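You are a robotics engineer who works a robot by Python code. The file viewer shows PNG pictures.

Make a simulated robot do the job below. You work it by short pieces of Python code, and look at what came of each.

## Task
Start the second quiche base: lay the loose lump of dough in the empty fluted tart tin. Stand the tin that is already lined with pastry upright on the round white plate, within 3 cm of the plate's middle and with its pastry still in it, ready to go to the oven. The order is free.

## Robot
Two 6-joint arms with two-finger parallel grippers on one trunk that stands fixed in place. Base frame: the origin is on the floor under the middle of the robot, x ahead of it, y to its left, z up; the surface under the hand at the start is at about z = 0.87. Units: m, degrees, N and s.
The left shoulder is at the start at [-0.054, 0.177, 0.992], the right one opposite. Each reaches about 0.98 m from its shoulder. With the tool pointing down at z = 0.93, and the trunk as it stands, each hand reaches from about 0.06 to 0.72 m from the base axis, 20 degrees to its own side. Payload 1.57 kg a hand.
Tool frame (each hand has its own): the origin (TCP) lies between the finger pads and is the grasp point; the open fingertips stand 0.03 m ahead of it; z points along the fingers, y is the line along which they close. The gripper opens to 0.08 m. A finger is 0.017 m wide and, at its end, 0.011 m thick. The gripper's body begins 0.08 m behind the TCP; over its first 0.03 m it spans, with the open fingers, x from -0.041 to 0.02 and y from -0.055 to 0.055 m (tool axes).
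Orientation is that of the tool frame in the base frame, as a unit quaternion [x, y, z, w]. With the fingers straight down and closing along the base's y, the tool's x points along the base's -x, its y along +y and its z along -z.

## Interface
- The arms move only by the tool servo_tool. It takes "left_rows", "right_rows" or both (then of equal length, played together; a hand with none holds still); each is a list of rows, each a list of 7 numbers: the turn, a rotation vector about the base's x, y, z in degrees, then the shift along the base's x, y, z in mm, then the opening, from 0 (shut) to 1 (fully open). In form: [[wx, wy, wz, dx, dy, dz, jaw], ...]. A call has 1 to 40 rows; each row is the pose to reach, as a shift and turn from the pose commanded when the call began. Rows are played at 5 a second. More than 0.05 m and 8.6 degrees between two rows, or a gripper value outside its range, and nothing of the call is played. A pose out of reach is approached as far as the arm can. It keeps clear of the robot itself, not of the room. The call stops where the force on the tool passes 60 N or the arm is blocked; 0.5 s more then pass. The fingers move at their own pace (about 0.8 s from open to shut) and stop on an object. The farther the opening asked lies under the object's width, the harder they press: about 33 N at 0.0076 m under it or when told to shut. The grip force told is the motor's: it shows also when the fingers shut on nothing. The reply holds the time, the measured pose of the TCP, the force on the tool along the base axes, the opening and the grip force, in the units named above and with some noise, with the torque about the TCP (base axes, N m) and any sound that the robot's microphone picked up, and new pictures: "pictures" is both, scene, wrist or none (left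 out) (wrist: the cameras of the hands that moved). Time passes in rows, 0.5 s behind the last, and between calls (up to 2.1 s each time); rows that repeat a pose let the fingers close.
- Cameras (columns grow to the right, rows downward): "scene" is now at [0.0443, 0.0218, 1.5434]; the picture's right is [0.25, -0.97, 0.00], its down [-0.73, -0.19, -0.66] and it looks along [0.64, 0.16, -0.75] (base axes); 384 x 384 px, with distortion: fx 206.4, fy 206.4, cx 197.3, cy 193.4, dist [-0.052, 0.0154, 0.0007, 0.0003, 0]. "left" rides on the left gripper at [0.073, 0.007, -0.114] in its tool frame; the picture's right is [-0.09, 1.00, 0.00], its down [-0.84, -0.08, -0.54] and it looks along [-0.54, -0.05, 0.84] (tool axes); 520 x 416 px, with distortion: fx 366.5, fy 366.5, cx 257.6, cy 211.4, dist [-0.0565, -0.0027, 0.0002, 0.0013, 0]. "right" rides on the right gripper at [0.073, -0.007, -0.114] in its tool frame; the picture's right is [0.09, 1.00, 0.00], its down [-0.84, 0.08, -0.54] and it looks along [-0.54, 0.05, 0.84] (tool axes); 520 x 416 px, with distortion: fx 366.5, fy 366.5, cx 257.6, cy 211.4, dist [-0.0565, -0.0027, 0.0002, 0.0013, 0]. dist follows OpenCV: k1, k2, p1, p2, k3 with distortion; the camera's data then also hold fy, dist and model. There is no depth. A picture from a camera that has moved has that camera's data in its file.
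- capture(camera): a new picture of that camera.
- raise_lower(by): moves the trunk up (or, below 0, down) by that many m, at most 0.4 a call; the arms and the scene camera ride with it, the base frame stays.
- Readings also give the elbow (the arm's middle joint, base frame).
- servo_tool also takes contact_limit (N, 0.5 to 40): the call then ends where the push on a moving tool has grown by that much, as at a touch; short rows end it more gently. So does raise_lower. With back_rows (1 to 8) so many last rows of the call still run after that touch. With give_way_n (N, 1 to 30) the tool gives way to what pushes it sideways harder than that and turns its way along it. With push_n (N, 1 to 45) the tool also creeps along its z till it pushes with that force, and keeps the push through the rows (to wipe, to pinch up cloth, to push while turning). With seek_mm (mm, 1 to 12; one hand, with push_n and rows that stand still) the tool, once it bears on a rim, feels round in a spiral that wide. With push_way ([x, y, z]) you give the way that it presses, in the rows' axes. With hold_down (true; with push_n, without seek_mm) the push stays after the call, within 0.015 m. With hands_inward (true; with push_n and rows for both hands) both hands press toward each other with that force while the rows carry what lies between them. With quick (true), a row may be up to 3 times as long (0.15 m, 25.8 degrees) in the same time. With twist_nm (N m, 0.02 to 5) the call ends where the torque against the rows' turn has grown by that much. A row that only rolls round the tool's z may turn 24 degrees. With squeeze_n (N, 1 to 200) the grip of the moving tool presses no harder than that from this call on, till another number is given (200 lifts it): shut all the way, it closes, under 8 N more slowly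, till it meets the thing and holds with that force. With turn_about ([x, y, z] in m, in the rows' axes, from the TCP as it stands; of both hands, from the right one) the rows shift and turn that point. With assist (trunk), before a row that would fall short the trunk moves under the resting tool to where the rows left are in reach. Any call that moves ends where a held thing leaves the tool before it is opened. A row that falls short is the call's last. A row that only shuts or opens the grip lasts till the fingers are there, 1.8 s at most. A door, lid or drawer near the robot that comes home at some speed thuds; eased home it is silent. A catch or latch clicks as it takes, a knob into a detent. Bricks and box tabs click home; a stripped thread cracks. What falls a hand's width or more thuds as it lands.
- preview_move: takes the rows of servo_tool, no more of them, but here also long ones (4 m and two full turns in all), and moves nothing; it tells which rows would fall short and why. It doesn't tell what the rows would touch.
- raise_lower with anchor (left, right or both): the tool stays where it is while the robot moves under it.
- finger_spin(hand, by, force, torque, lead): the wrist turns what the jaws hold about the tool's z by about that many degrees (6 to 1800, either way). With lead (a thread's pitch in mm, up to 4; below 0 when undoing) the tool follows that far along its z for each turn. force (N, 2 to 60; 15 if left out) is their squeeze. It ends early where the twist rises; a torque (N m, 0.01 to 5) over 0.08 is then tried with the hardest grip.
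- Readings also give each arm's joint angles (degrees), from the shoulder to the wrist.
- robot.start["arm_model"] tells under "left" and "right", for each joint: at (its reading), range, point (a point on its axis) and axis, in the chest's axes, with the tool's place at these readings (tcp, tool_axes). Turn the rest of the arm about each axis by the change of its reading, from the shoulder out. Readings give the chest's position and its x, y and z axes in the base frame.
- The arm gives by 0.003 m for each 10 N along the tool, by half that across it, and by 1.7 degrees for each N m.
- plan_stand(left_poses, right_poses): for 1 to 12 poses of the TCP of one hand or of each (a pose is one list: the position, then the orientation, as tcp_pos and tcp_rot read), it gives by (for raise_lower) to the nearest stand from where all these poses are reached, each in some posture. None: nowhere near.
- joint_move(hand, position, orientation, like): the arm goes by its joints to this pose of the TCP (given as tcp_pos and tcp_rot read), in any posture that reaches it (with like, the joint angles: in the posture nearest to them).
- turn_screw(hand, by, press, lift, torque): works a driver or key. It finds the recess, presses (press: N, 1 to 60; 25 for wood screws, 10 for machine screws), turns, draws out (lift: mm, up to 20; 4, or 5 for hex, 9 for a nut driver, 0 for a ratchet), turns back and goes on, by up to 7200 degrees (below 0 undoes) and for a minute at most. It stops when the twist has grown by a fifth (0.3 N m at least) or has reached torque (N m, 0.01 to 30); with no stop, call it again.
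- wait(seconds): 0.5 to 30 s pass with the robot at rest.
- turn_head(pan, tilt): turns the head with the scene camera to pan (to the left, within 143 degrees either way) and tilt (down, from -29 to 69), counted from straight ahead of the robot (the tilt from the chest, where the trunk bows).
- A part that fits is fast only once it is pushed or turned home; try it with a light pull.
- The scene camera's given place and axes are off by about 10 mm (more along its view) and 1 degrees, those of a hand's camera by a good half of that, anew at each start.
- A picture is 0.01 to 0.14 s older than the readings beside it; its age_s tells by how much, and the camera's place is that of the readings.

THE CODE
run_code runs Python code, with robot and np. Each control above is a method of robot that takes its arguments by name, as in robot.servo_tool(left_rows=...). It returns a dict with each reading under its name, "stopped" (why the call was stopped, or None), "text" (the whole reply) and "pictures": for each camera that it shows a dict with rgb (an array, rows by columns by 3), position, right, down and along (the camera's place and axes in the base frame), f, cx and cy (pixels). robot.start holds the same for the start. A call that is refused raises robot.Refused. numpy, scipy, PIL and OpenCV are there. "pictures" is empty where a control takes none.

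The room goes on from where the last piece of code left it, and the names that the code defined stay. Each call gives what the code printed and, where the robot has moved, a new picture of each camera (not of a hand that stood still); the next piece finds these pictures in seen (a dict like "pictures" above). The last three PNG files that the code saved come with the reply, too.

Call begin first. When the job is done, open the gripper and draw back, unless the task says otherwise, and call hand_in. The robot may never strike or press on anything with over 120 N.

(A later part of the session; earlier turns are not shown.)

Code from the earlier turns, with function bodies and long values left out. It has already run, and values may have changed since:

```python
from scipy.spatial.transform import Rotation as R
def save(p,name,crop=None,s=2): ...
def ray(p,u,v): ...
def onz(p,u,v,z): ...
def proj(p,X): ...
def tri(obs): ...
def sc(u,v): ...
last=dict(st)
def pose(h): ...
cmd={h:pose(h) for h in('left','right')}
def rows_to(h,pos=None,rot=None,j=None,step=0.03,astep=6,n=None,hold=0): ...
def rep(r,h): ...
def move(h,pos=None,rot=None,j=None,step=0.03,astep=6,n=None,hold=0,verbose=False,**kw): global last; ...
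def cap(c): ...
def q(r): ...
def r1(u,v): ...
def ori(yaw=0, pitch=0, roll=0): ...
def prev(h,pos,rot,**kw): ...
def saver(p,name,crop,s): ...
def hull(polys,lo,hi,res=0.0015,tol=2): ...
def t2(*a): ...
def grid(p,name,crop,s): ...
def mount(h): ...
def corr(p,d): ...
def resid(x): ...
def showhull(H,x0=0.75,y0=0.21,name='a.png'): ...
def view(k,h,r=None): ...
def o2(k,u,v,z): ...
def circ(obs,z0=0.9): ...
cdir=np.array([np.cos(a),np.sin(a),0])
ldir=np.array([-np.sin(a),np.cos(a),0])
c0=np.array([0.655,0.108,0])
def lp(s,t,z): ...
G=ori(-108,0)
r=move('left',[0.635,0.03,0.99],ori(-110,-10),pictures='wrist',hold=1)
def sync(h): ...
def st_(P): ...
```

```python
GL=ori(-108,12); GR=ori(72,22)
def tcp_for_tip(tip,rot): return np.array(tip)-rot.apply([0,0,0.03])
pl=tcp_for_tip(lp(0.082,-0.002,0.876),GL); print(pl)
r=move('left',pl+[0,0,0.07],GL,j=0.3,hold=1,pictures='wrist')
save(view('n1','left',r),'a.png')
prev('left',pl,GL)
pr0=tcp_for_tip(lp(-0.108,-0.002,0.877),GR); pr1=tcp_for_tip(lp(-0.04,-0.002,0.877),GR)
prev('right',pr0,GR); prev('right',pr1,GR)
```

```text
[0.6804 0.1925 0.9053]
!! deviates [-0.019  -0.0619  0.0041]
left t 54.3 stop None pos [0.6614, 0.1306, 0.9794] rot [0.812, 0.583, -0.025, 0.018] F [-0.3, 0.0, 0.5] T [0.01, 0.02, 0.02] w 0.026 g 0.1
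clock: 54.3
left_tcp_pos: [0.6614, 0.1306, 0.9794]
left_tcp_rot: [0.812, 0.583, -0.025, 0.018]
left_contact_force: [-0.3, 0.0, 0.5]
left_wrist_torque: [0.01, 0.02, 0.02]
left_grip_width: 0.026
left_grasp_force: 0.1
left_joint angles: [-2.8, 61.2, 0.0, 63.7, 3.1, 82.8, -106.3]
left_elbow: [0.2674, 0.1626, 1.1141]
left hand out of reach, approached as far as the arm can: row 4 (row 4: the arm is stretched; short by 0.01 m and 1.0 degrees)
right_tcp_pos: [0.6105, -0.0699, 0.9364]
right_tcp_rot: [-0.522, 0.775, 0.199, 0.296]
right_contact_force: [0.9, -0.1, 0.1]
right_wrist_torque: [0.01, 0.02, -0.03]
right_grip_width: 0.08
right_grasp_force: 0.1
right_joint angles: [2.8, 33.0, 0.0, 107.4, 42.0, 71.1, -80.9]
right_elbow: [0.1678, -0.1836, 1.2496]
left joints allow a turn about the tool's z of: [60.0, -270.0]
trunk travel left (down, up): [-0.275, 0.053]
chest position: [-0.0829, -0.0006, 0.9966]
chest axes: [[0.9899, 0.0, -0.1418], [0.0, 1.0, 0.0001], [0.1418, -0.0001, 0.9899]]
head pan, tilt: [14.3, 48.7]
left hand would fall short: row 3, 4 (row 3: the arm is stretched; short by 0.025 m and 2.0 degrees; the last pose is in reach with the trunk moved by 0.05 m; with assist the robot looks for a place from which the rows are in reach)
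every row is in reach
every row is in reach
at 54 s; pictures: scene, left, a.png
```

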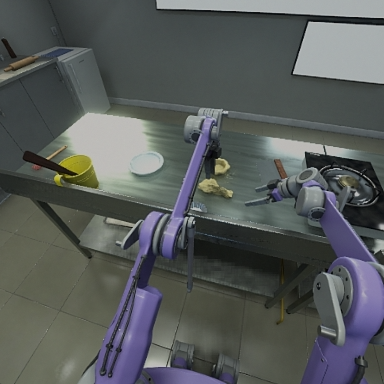

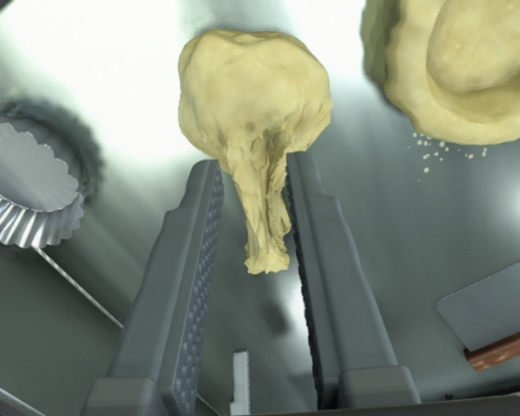

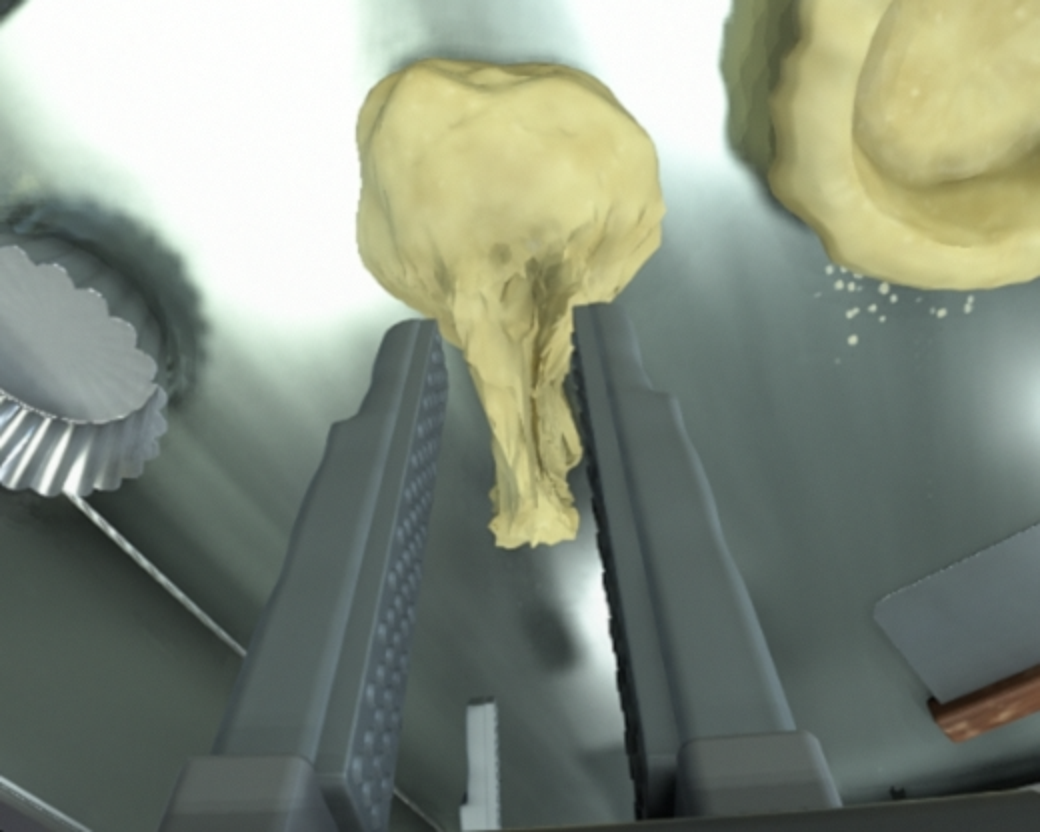

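```python
r=robot.raise_lower(by=0.05); last.update(r); print(r['text'])
sync('left'); sync('right')
def lean(rot,deg,az=0):
    ax=np.array([np.sin(np.radians(az)),-np.cos(np.radians(az)),0])
    return R.from_rotvec(ax*deg,degrees=True)*rot
for ld in (0,8,12,16):
    g_=lean(GL,ld,-18); p_=tcp_for_tip(lp(0.082,-0.002,0.877),g_); print(ld,g_.apply([0,0,1])); prev('left',p_,g_); prev('left',p_+[0,0,0.05],g_)
```

```text
clock: 56.0
left_tcp_pos: [0.6609, 0.1296, 1.0284]
left_tcp_rot: [0.811, 0.584, -0.022, 0.016]
left_contact_force: [-0.4, 0.1, -0.1]
left_wrist_torque: [0.01, 0.01, 0.01]
left_grip_width: 0.024
left_grasp_force: 0.2
left_joint angles: [-3.0, 48.2, 0.0, 85.3, 2.8, 86.6, -105.8]
left_elbow: [0.2466, 0.1637, 1.2521]
right_tcp_pos: [0.6093, -0.0693, 0.9839]
right_tcp_rot: [-0.521, 0.776, 0.199, 0.295]
right_contact_force: [-0.2, 0.5, 0.1]
right_wrist_torque: [0.02, -0.03, 0.01]
right_grip_width: 0.08
right_grasp_force: 0.1
right_joint angles: [2.9, 32.6, 0.0, 116.5, 41.1, 74.1, -78.3]
right_elbow: [0.1838, -0.1874, 1.3184]
trunk travel left (down, up): [-0.325, 0.003]
chest position: [-0.0533, -0.0003, 1.0463]
chest axes: [[0.9972, 0.0, -0.0753], [0.0, 1.0, 0.0], [0.0753, 0.0, 0.9972]]
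head pan, tilt: [14.3, 48.7]
left t 56.6 stop None pos [0.6614, 0.1296, 1.0286] rot [0.811, 0.584, -0.022, 0.016] F [0.2, 0.5, -0.2] T [0.0, 0.01, -0.02] w 0.024 g 0.1
right t 57.2 stop None pos [0.6109, -0.0697, 0.9838] rot [-0.521, 0.776, 0.199, 0.295] F [0.9, 1.3, 0.3] T [0.03, 0.0, -0.02] w 0.08 g 0.2
0 [-0.0642 -0.1977 -0.9781]
every row is in reach
every row is in reach
8 [ 0.0652 -0.2398 -0.9686]
every row is in reach
every row is in reach
12 [ 0.1292 -0.2606 -0.9568]
every row is in reach
every row is in reach
16 [ 0.1922 -0.2811 -0.9403]
every row is in reach
every row is in reach
at 57 s; pictures: scene, right, left
```

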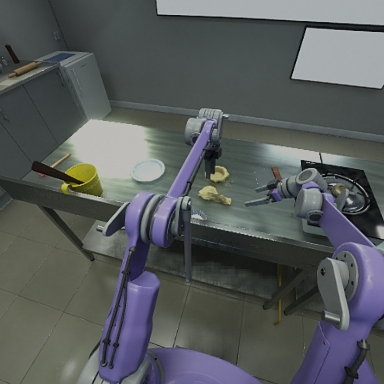

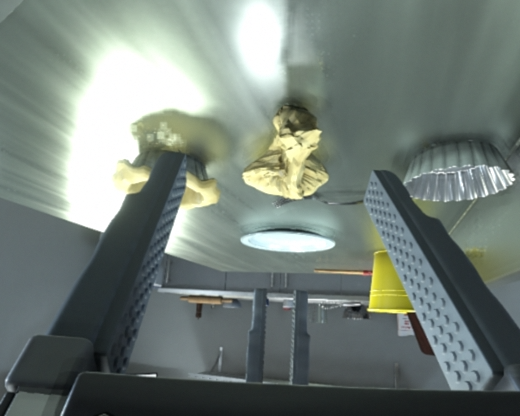

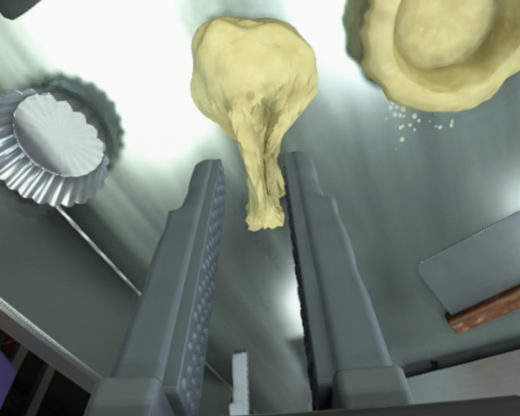

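```python
GL=lean(ori(-108,12),4,-18); pl=tcp_for_tip(lp(0.080,-0.002,0.877),GL)
move('left',pl+[0,0,0.06],GL,j=0.3,hold=1)
r=move('left',pl,GL,step=0.006,hold=1,contact_limit=4,pictures='wrist')
save(view('n2','left',r),'a.png')
GR=ori(72,20); pr0=tcp_for_tip(lp(-0.108,-0.002,0.878),GR)
move('right',pr0+[0,0,0.05],GR,j=0.1,hold=1)
r=move('right',pr0,GR,step=0.006,hold=1,contact_limit=4,pictures='wrist')
save(view('n3','right',r),'b.png')
prev('right',tcp_for_tip(lp(-0.035,-0.002,0.878),GR),GR)
```

```text
left t 58.3 stop None pos [0.677, 0.1922, 0.9669] rot [0.807, 0.58, -0.065, 0.089] F [0.4, -0.6, -0.6] T [0.01, -0.01, 0.0] w 0.024 g 0.0
left t 61.1 stop None pos [0.6797, 0.1921, 0.9063] rot [0.807, 0.58, -0.065, 0.089] F [-0.6, 0.1, -1.1] T [0.01, 0.0, -0.03] w 0.024 g 0.1
right t 62.5 stop None pos [0.6166, -0.0027, 0.9577] rot [-0.582, 0.794, 0.103, 0.142] F [0.1, -0.3, 0.0] T [0.01, 0.01, 0.01] w 0.0075 g 0.0
right t 64.9 stop None pos [0.6162, -0.0029, 0.9072] rot [-0.582, 0.794, 0.103, 0.142] F [0.0, 0.1, 0.5] T [-0.02, 0.0, 0.0] w 0.0075 g 0.2
every row is in reach
at 65 s; pictures: scene, right, left, a.png, b.png
```

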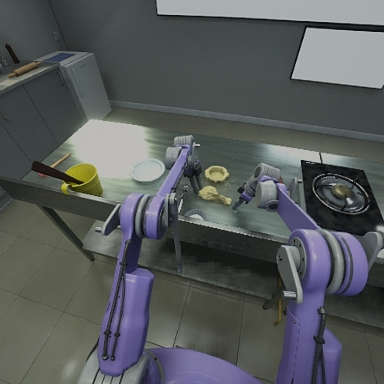

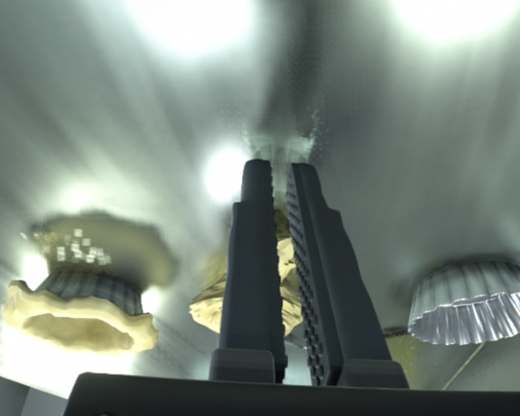

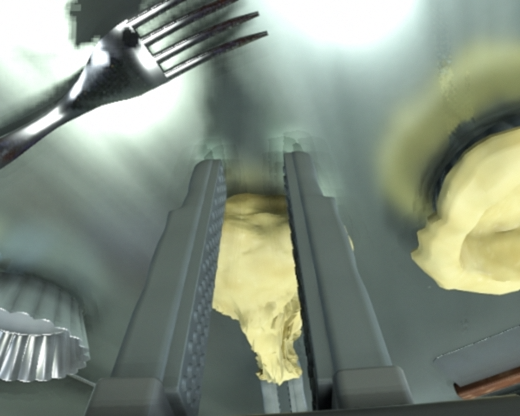

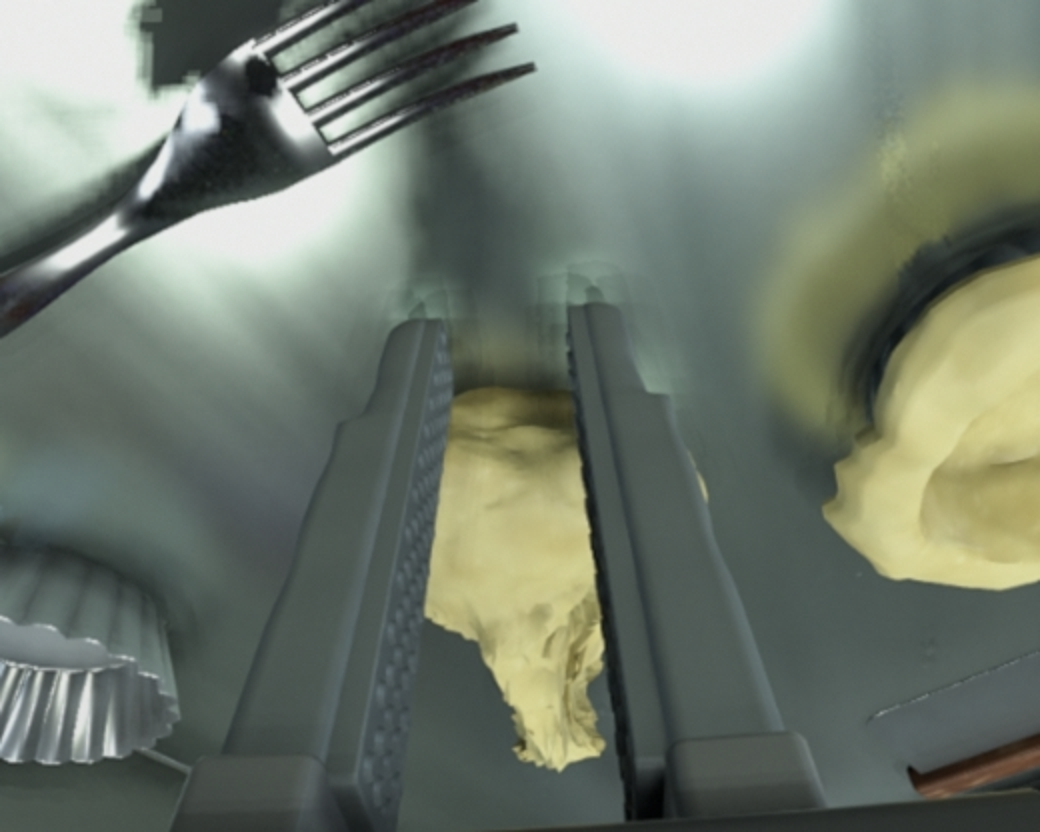

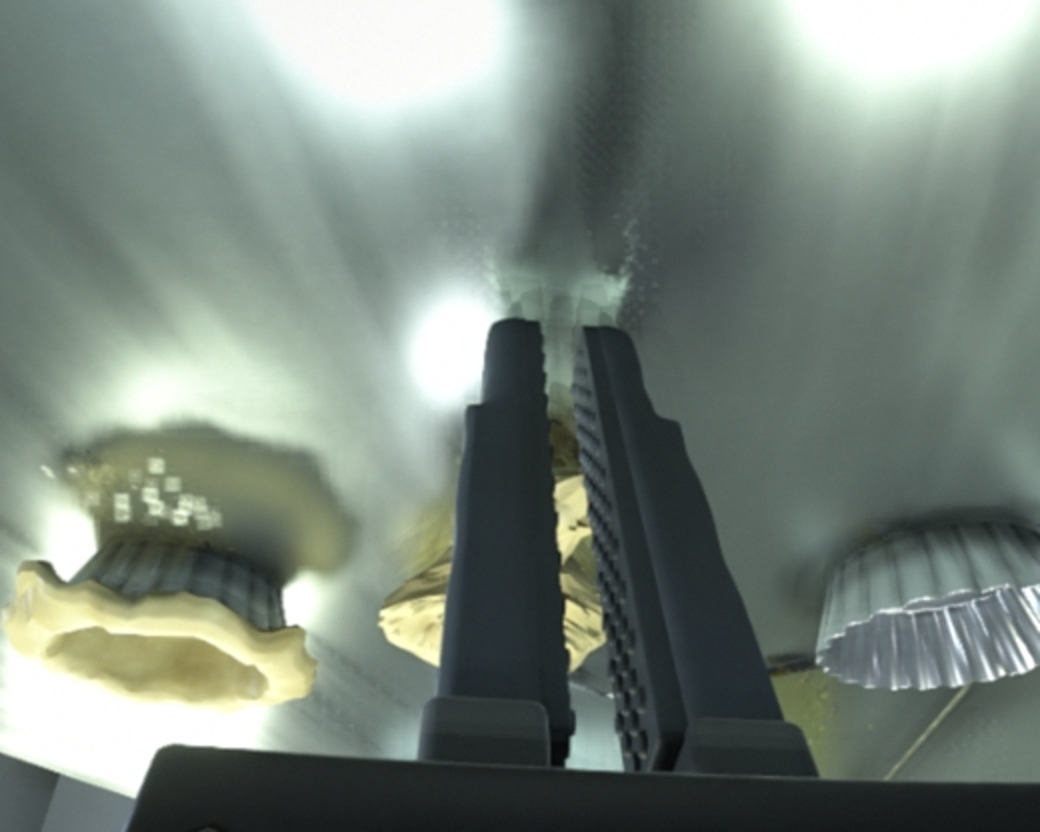

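```python
def scn(name='c.png',crop=(160,145,270,235),s=9):
    p=cap('scene'); save(p,name,crop,s); return p
move('left',tcp_for_tip(lp(0.073,-0.002,0.877),GL),GL,step=0.004,hold=1)
r=move('right',tcp_for_tip(lp(-0.068,-0.002,0.878),GR),GR,step=0.003,hold=2,contact_limit=20,pictures='wrist')
rep(r,'left')
save(view('n4','left'),'a.png'); scn()
```

```text
left t 65.5 stop None pos [0.6759, 0.1872, 0.9063] rot [0.807, 0.58, -0.065, 0.09] F [-0.1, 0.3, 0.6] T [-0.01, 0.0, 0.04] w 0.024 g 0.0
right t 68.9 stop None pos [0.6289, 0.0333, 0.9082] rot [-0.582, 0.794, 0.103, 0.142] F [0.5, -0.2, 0.4] T [-0.02, 0.0, -0.01] w 0.0076 g 0.2
left t 68.9 stop None pos [0.6761, 0.1873, 0.9063] rot [0.807, 0.58, -0.065, 0.089] F [0.3, 0.3, -0.5] T [-0.03, -0.02, 0.0] w 0.024 g 0.1
at 69 s; pictures: scene, right, left, a.png, c.png
```

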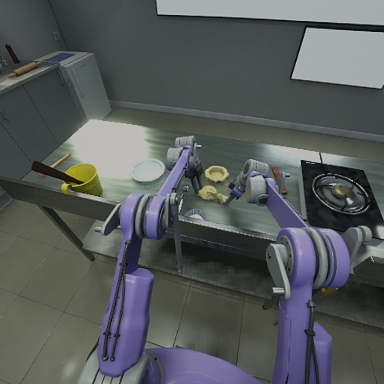

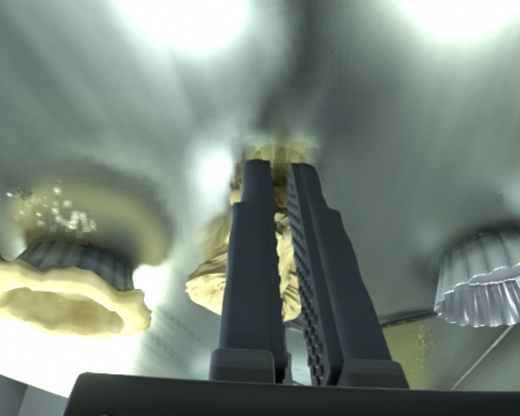

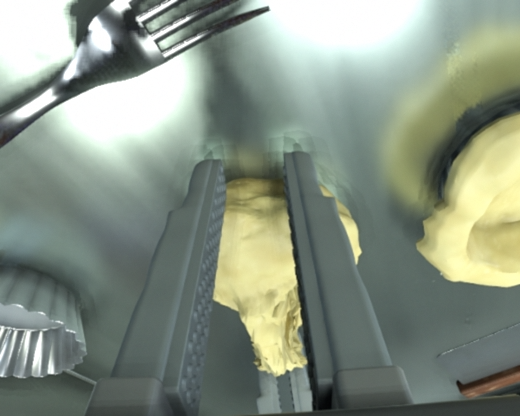

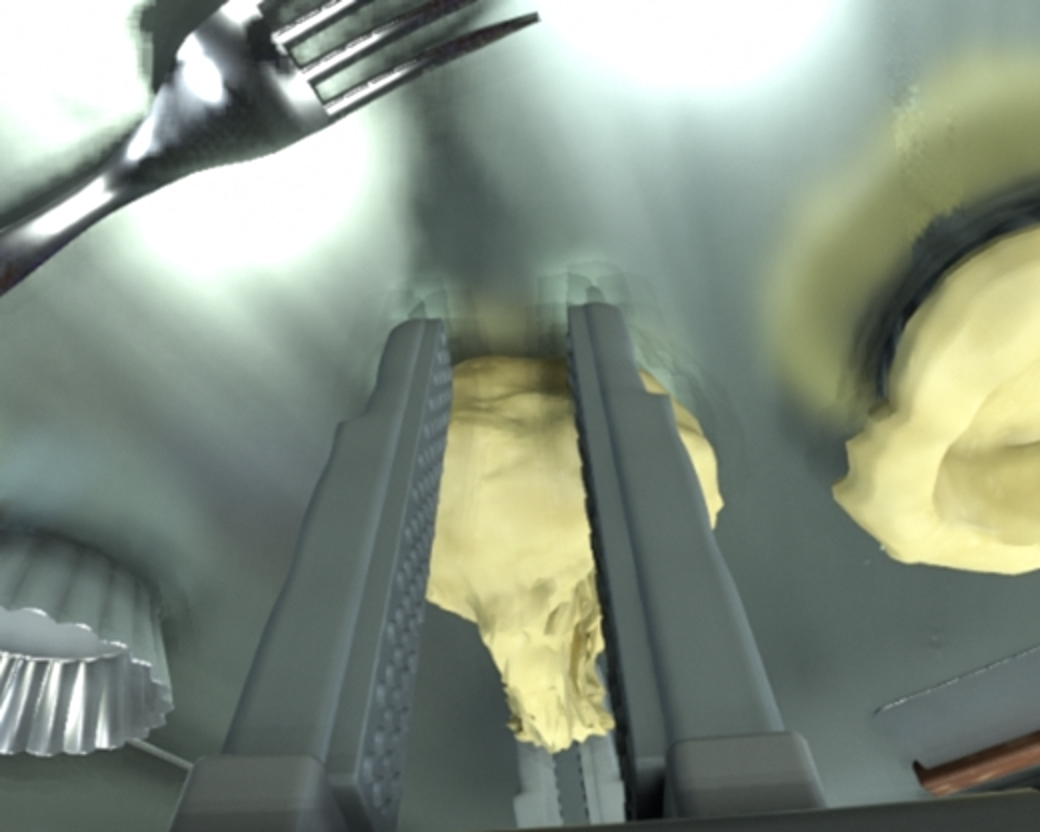

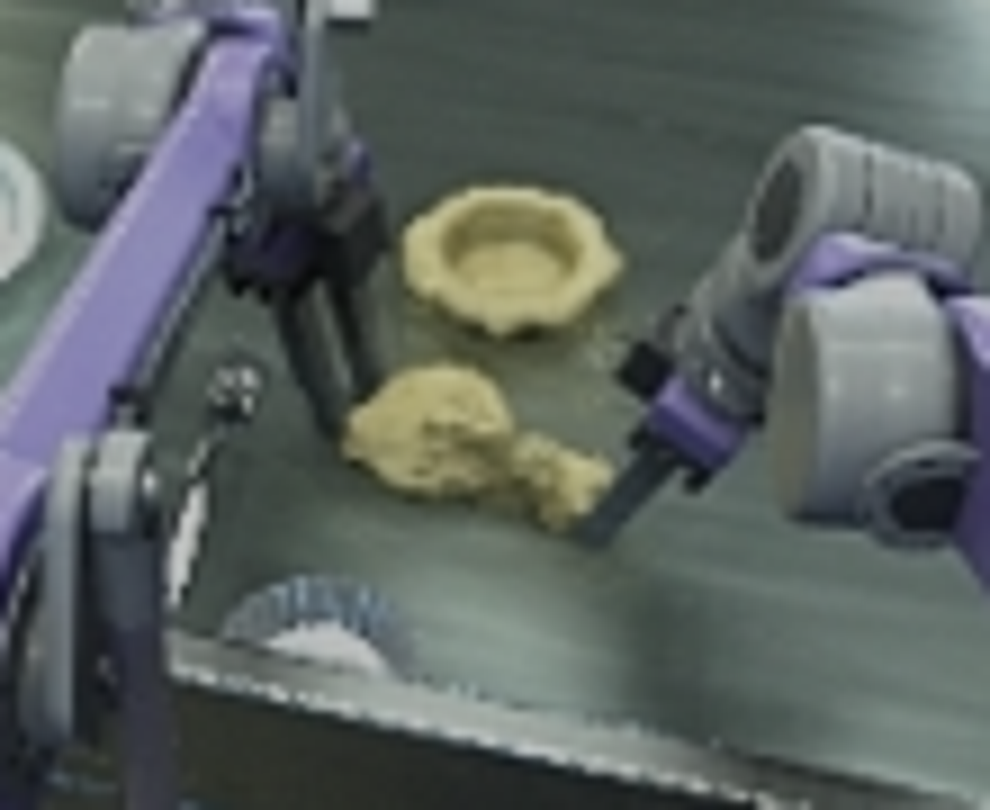

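```python
r=move('right',tcp_for_tip(lp(-0.048,-0.002,0.878),GR),GR,step=0.003,hold=3,contact_limit=20,pictures='wrist')
rep(r,'left')
save(view('n4','left'),'a.png'); scn()
```

```text
right t 71.1 stop None pos [0.6349, 0.0534, 0.9083] rot [-0.581, 0.795, 0.104, 0.141] F [-0.2, -1.0, 0.3] T [-0.04, 0.01, -0.01] w 0.0076 g 0.0
left t 71.1 stop None pos [0.6761, 0.1875, 0.9063] rot [0.807, 0.58, -0.065, 0.089] F [-1.0, 0.2, 0.2] T [0.05, -0.01, 0.02] w 0.024 g 0.0
at 71 s; pictures: scene, right, a.png, c.png
```

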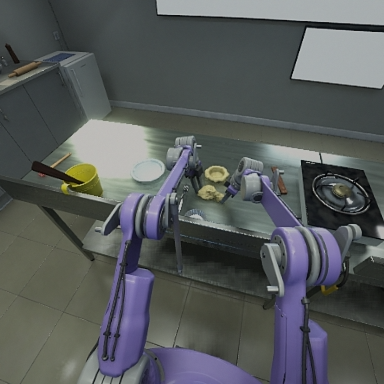

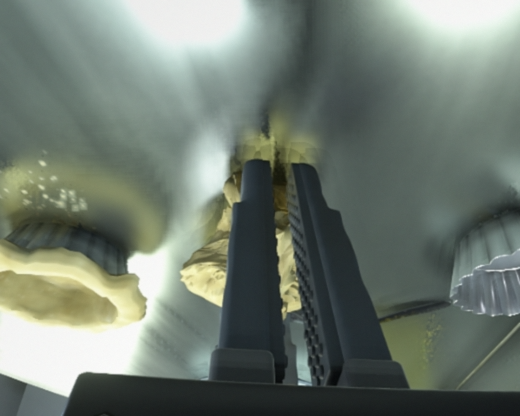

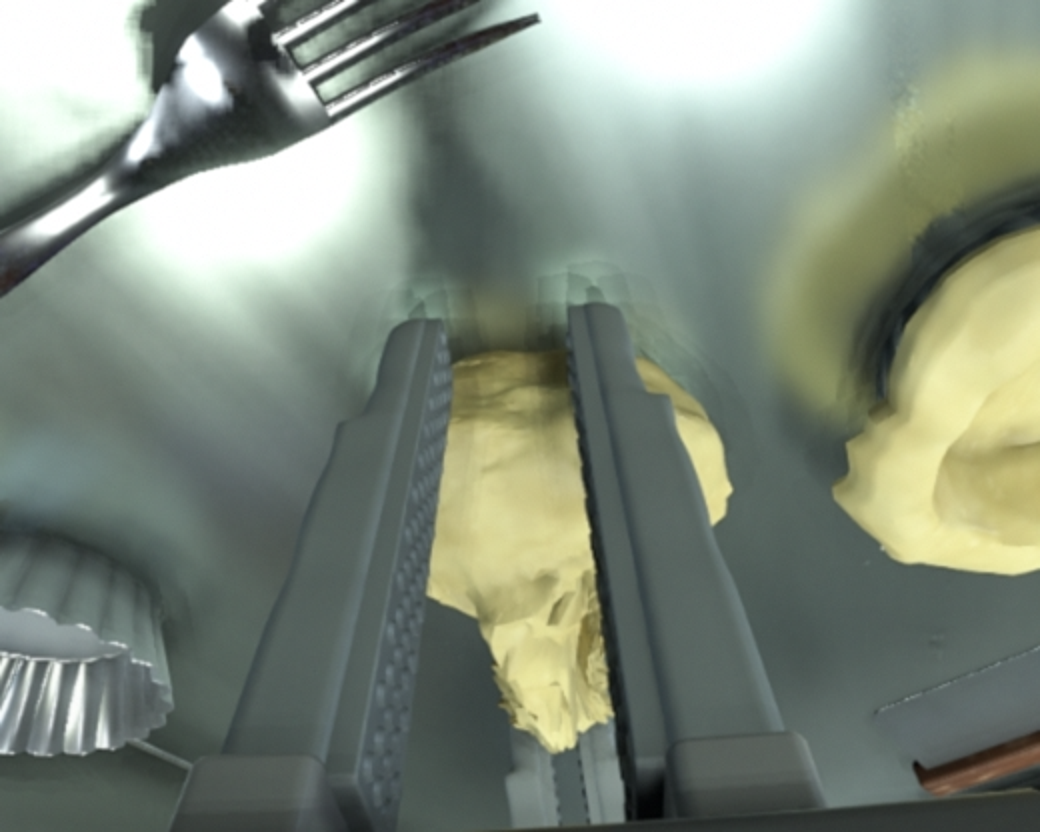

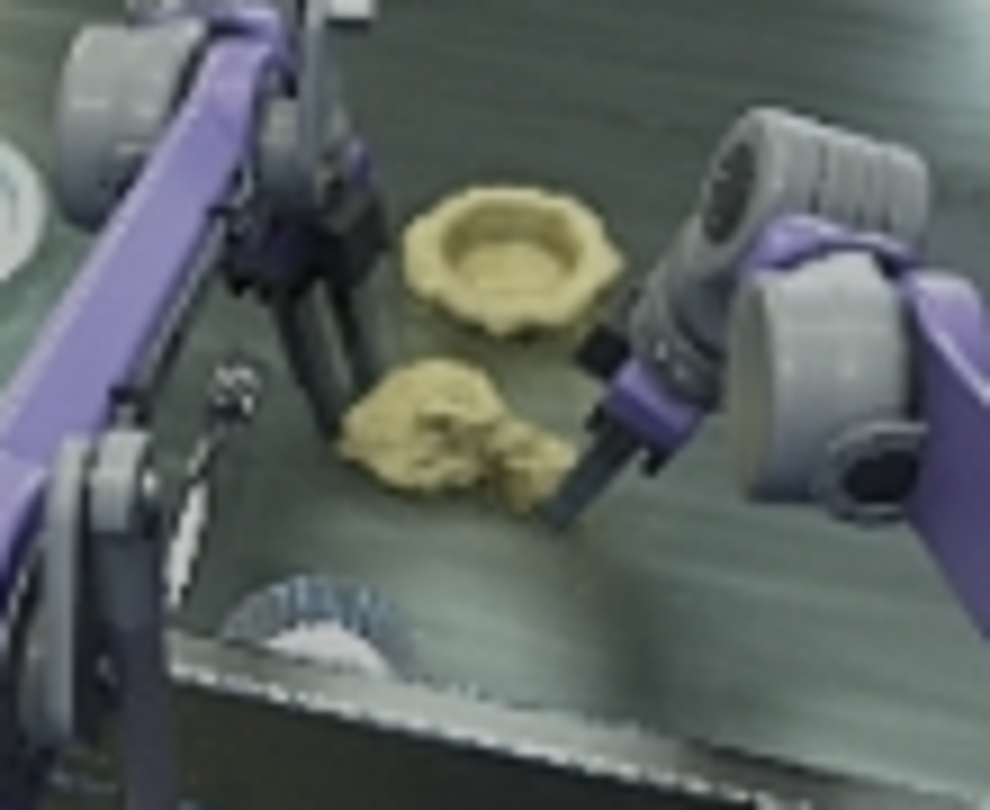

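```python
pp=tcp_for_tip(lp(-0.024,-0.002,0.878),GR)
prev('right',pp,GR)
r=move('right',pp,GR,step=0.003,hold=3,contact_limit=10,pictures='wrist')
rep(r,'left')
save(view('n4','left'),'a.png'); scn()
```

```text
every row is in reach
right t 73.7 stop None pos [0.6423, 0.0746, 0.9082] rot [-0.581, 0.795, 0.103, 0.141] F [-0.7, -2.7, 0.1] T [-0.07, 0.03, 0.03] w 0.0076 g 0.0
left t 73.7 stop None pos [0.6764, 0.1872, 0.9065] rot [0.807, 0.58, -0.065, 0.089] F [0.4, 1.1, -0.5] T [0.05, 0.01, -0.02] w 0.024 g 0.5
at 74 s; pictures: scene, right, a.png, c.png
```

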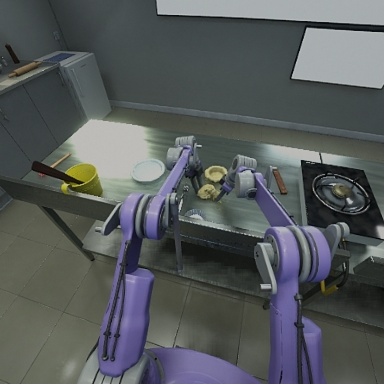

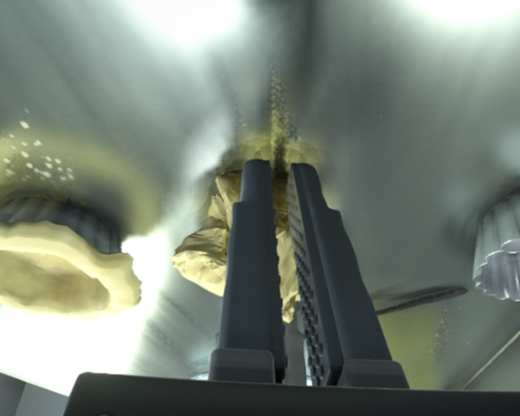

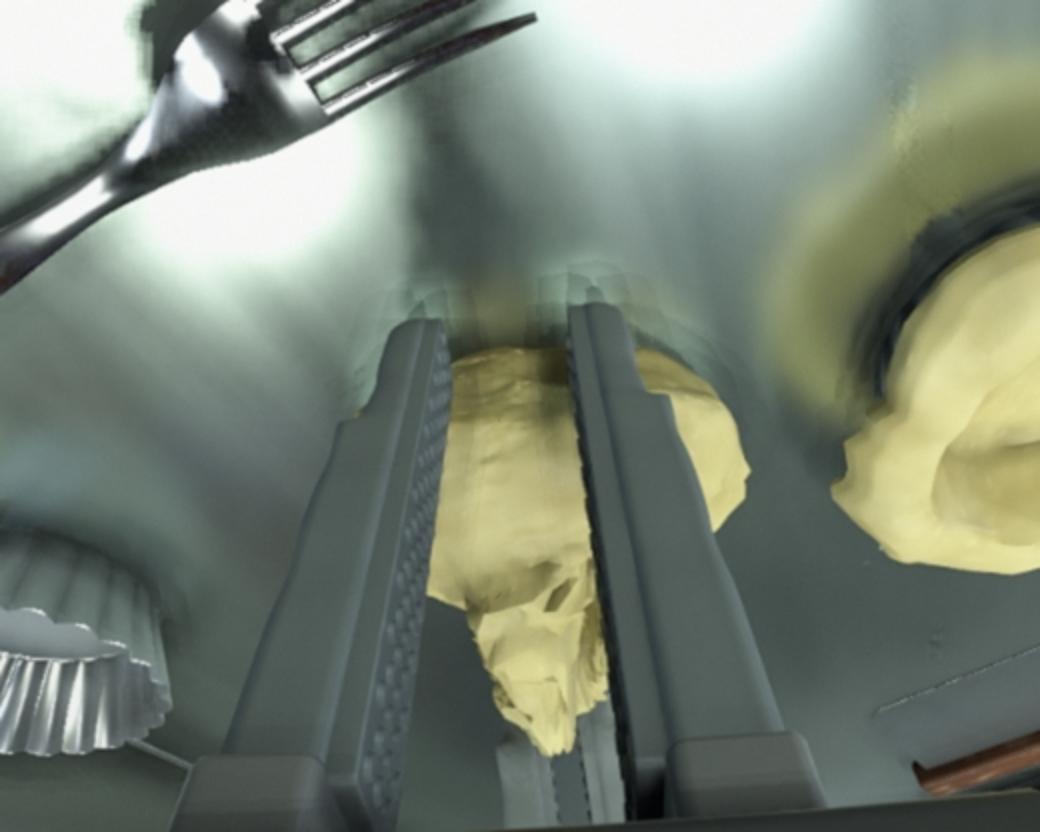

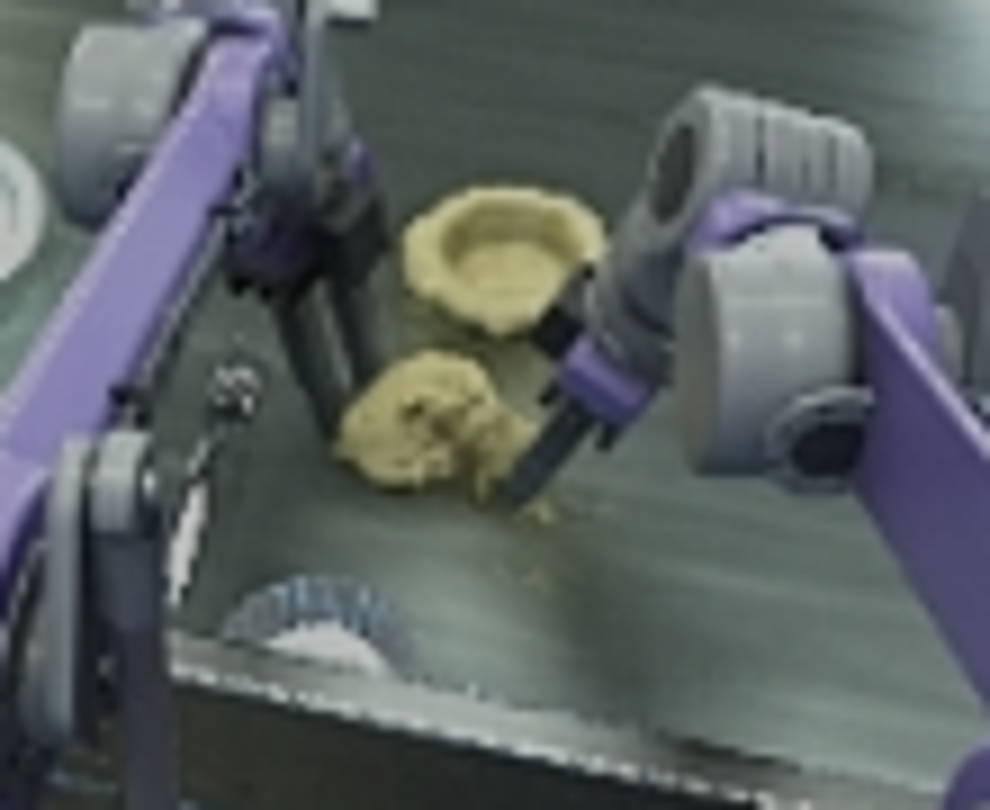

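```python
move('right',tcp_for_tip(lp(-0.055,-0.002,0.885),GR),GR,step=0.006,hold=0)
move('right',[0.61,-0.07,0.94],ori(68,42),j=1.0,step=0.025)
move('left',tcp_for_tip(lp(0.088,-0.002,0.882),GL),GL,step=0.005)
move('left',tcp_for_tip(lp(0.088,-0.002,0.95),GL),GL,step=0.025)
r=move('left',[0.645,0.10,0.99],ori(-108,-20),j=1.0,pictures='wrist',hold=2)
save(view('o1','left',r),'a.png')
saver(view('o2','right'),'b.png',(170,100,400,270),4.5)
```

```text
right t 75.3 stop None pos [0.6325, 0.0475, 0.914] rot [-0.581, 0.794, 0.104, 0.142] F [-0.3, 0.0, -0.2] T [0.01, 0.0, 0.02] w 0.0075 g 0.2
right t 76.8 stop None pos [0.6095, -0.0681, 0.942] rot [-0.524, 0.772, 0.2, 0.298] F [0.2, -0.4, 0.5] T [0.0, 0.01, 0.0] w 0.0793 g 0.1
left t 77.8 stop None pos [0.6815, 0.2003, 0.911] rot [0.807, 0.58, -0.065, 0.089] F [-0.3, 0.5, -0.2] T [-0.05, -0.01, 0.02] w 0.024 g 0.1
left t 78.8 stop None pos [0.6804, 0.2003, 0.9781] rot [0.807, 0.58, -0.065, 0.089] F [0.0, 0.6, -0.4] T [0.0, 0.03, 0.01] w 0.024 g 0.1
left t 80.6 stop None pos [0.6464, 0.1018, 0.9911] rot [0.797, 0.58, 0.137, -0.101] F [-0.4, 0.2, -0.2] T [-0.02, 0.01, -0.02] w 0.0801 g 0.0
at 81 s; pictures: scene, right, left, a.png, b.png
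```

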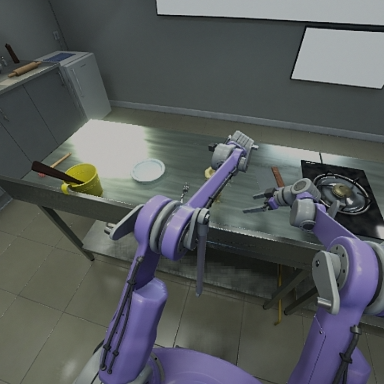

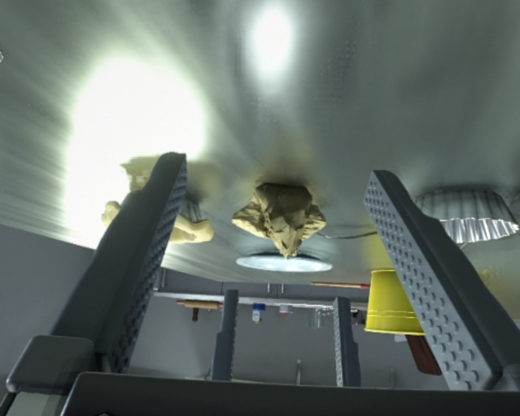

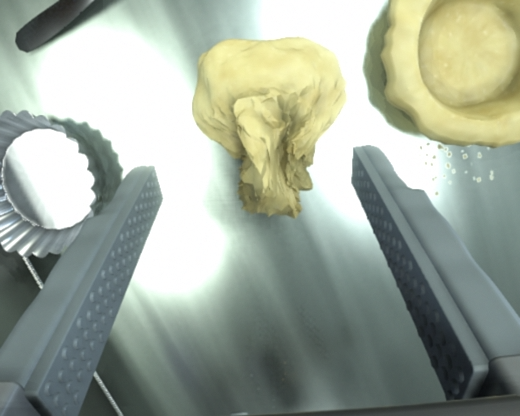

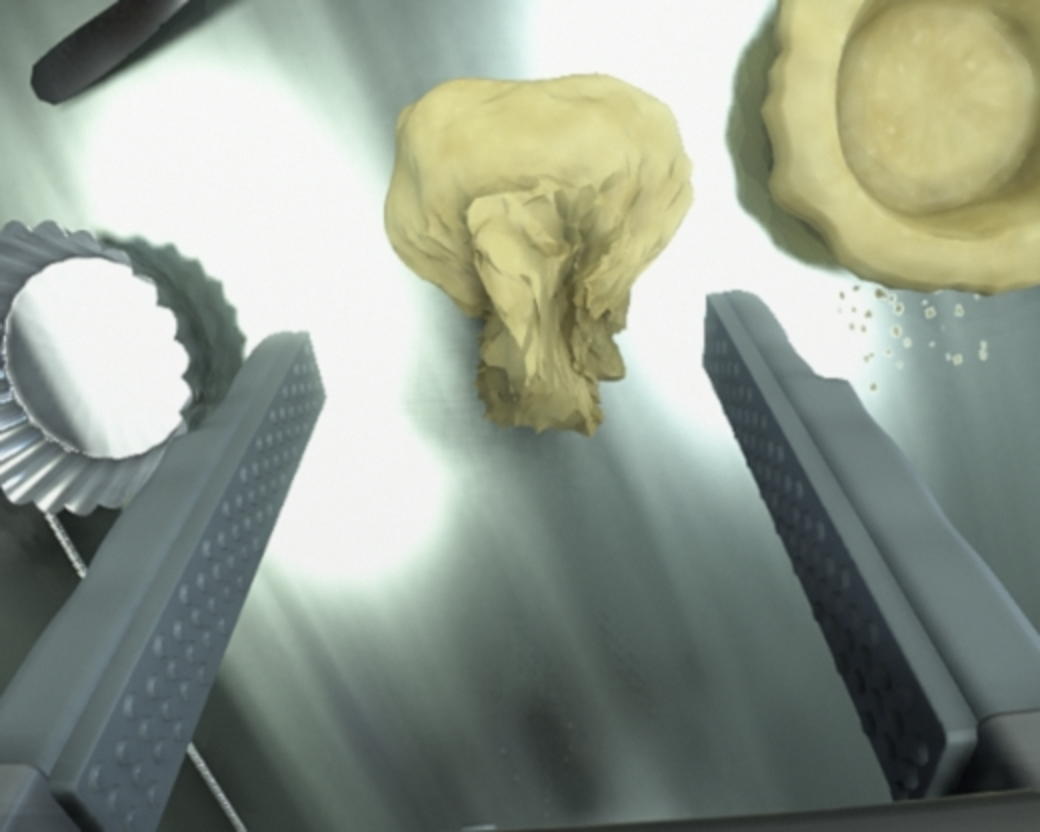

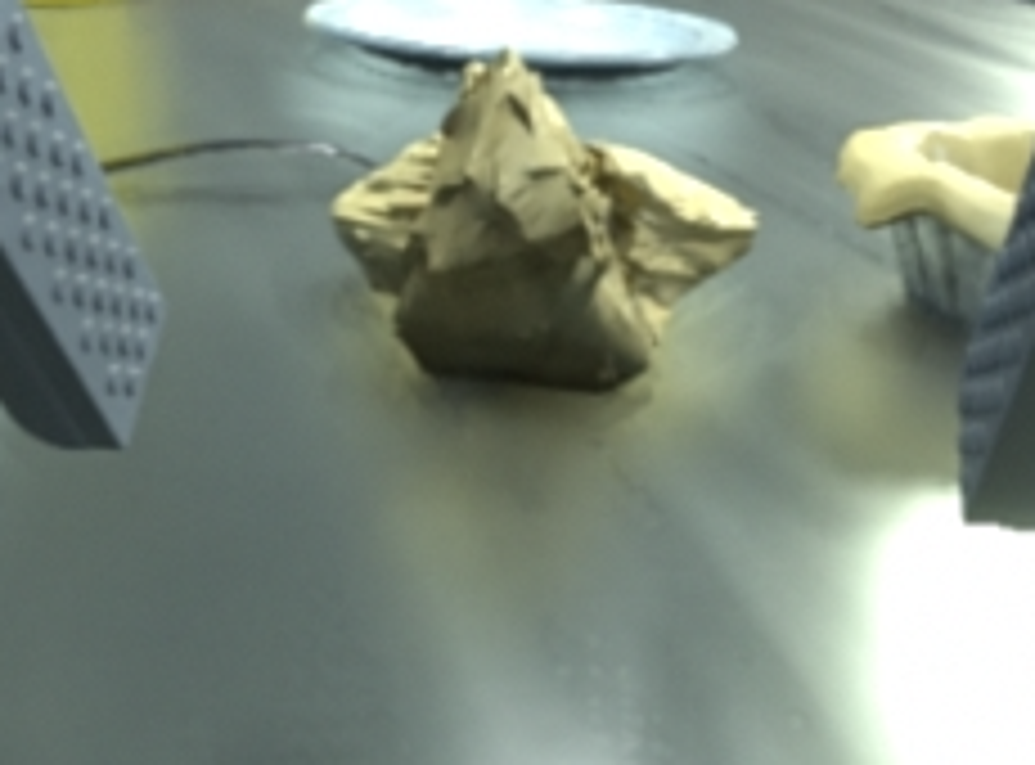

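```python
for u,v in [(455,79),(520,81),(595,74),(660,100),(680,135),(693,190),(670,240),(632,285),(625,375),(595,435),(490,420),(477,380),(478,317),(415,272),(385,212),(398,125),(410,104)]:
    P=o2('o1',u,v,0.889); print(u,v,st_(P))
def unrot(k,u,v,crop,s):
    W=(crop[2]-crop[0])*s; Hh=(crop[3]-crop[1])*s
    return (k,2*(crop[0]+(W-u)/s),2*(crop[1]+(Hh-v)/s))
cr=(170,100,400,270)
print(st_(t2(('o1',693,190),unrot('o2',760,215,cr,4.5))[0]),st_(t2(('o1',385,212),unrot('o2',332,210,cr,4.5))[0]),st_(t2(('o1',525,345),unrot('o2',508,48,cr,4.5))[0]))
for u,v in [(430,372),(610,388)]:
    k,a_,b_=unrot('o2',u,v,cr,4.5); print(st_(o2(k,a_,b_,0.872)))
GL=lean(ori(-108,0),0,-18)
prev('left',tcp_for_tip(lp(0.07,-0.002,0.876),GL),GL)
prev('left',tcp_for_tip(lp(0.07,-0.002,0.94),GL),GL)
```

```text
455 79 s 0.0733 t -0.0196 z 0.8890
520 81 s 0.0709 t -0.0010 z 0.8890
595 74 s 0.0707 t 0.0206 z 0.8890
660 100 s 0.0619 t 0.0388 z 0.8890
680 135 s 0.0517 t 0.0440 z 0.8890
693 190 s 0.0359 t 0.0471 z 0.8890
670 240 s 0.0221 t 0.0396 z 0.8890
632 285 s 0.0098 t 0.0276 z 0.8890
625 375 s -0.0176 t 0.0238 z 0.8890
595 435 s -0.0360 t 0.0133 z 0.8890
490 420 s -0.0284 t -0.0195 z 0.8890
477 380 s -0.0152 t -0.0223 z 0.8890
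478 317 s 0.0043 t -0.0199 z 0.8890
415 272 s 0.0196 t -0.0377 z 0.8890
385 212 s 0.0381 t -0.0447 z 0.8890
398 125 s 0.0624 t -0.0377 z 0.8890
410 104 s 0.0679 t -0.0335 z 0.8890
s 0.0357 t 0.0473 z 0.8923 s 0.0382 t -0.0454 z 0.8870 s -0.0003 t -0.0050 z 0.9310
s -0.0205 t -0.0158 z 0.8720
s -0.0232 t 0.0183 z 0.8720
every row is in reach
every row is in reach
at 81 s; pictures: scene
```

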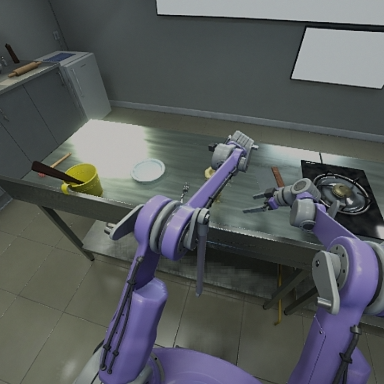

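```python
GL=ori(-108,0)
def LT(s,t=0.0005,z=0.876): return tcp_for_tip(lp(s,t,z),GL)
def RT(s,t=0.0,z=0.877): return tcp_for_tip(lp(s,t,z),GR)
move('left',LT(0.078,z=0.95),GL,j=1.0,hold=1)
move('left',LT(0.078),GL,step=0.006,hold=1,contact_limit=4)
move('right',RT(-0.055,z=0.885),GR,j=0.15,step=0.02,hold=1)
move('right',RT(-0.036),GR,step=0.004,hold=1,contact_limit=4)
r=move('left',LT(0.066),GL,step=0.003,hold=1,pictures='wrist')
save(view('q1','left',r),'a.png')
r=move('left',j=0.80,n=1,hold=4,pictures='wrist',squeeze_n=10)
save(view('q2','left',r),'b.png'); scn()
```

```text
left t 81.9 stop None pos [0.68, 0.1831, 0.9816] rot [0.809, 0.588, -0.001, 0.0] F [-0.1, -0.4, -0.7] T [0.06, -0.03, 0.0] w 0.0801 g 0.0
left t 85.5 stop None pos [0.6792, 0.1828, 0.9058] rot [0.809, 0.588, 0.0, -0.001] F [0.4, 0.5, -0.4] T [-0.01, 0.01, -0.01] w 0.0801 g 0.0
right t 87.2 stop None pos [0.6345, 0.0458, 0.9143] rot [-0.58, 0.795, 0.102, 0.141] F [0.7, 0.2, 0.1] T [0.0, 0.0, 0.0] w 0.0115 g 0.1
right t 88.9 stop None pos [0.6403, 0.0638, 0.9071] rot [-0.58, 0.795, 0.103, 0.142] F [0.4, 0.2, 0.0] T [0.02, 0.01, 0.01] w 0.0115 g 0.0
left t 90.2 stop None pos [0.6767, 0.1709, 0.9069] rot [0.809, 0.588, 0.0, -0.001] F [0.4, -0.6, -0.1] T [0.01, 0.02, 0.01] w 0.0801 g 0.1
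left t 92.8 stop None pos [0.6762, 0.1728, 0.9059] rot [0.809, 0.588, -0.001, 0.003] F [0.3, 0.8, -0.1] T [0.01, 0.03, 0.01] w 0.0639 g 0.4
at 93 s; pictures: scene, right, left, a.png, b.png, c.png
```

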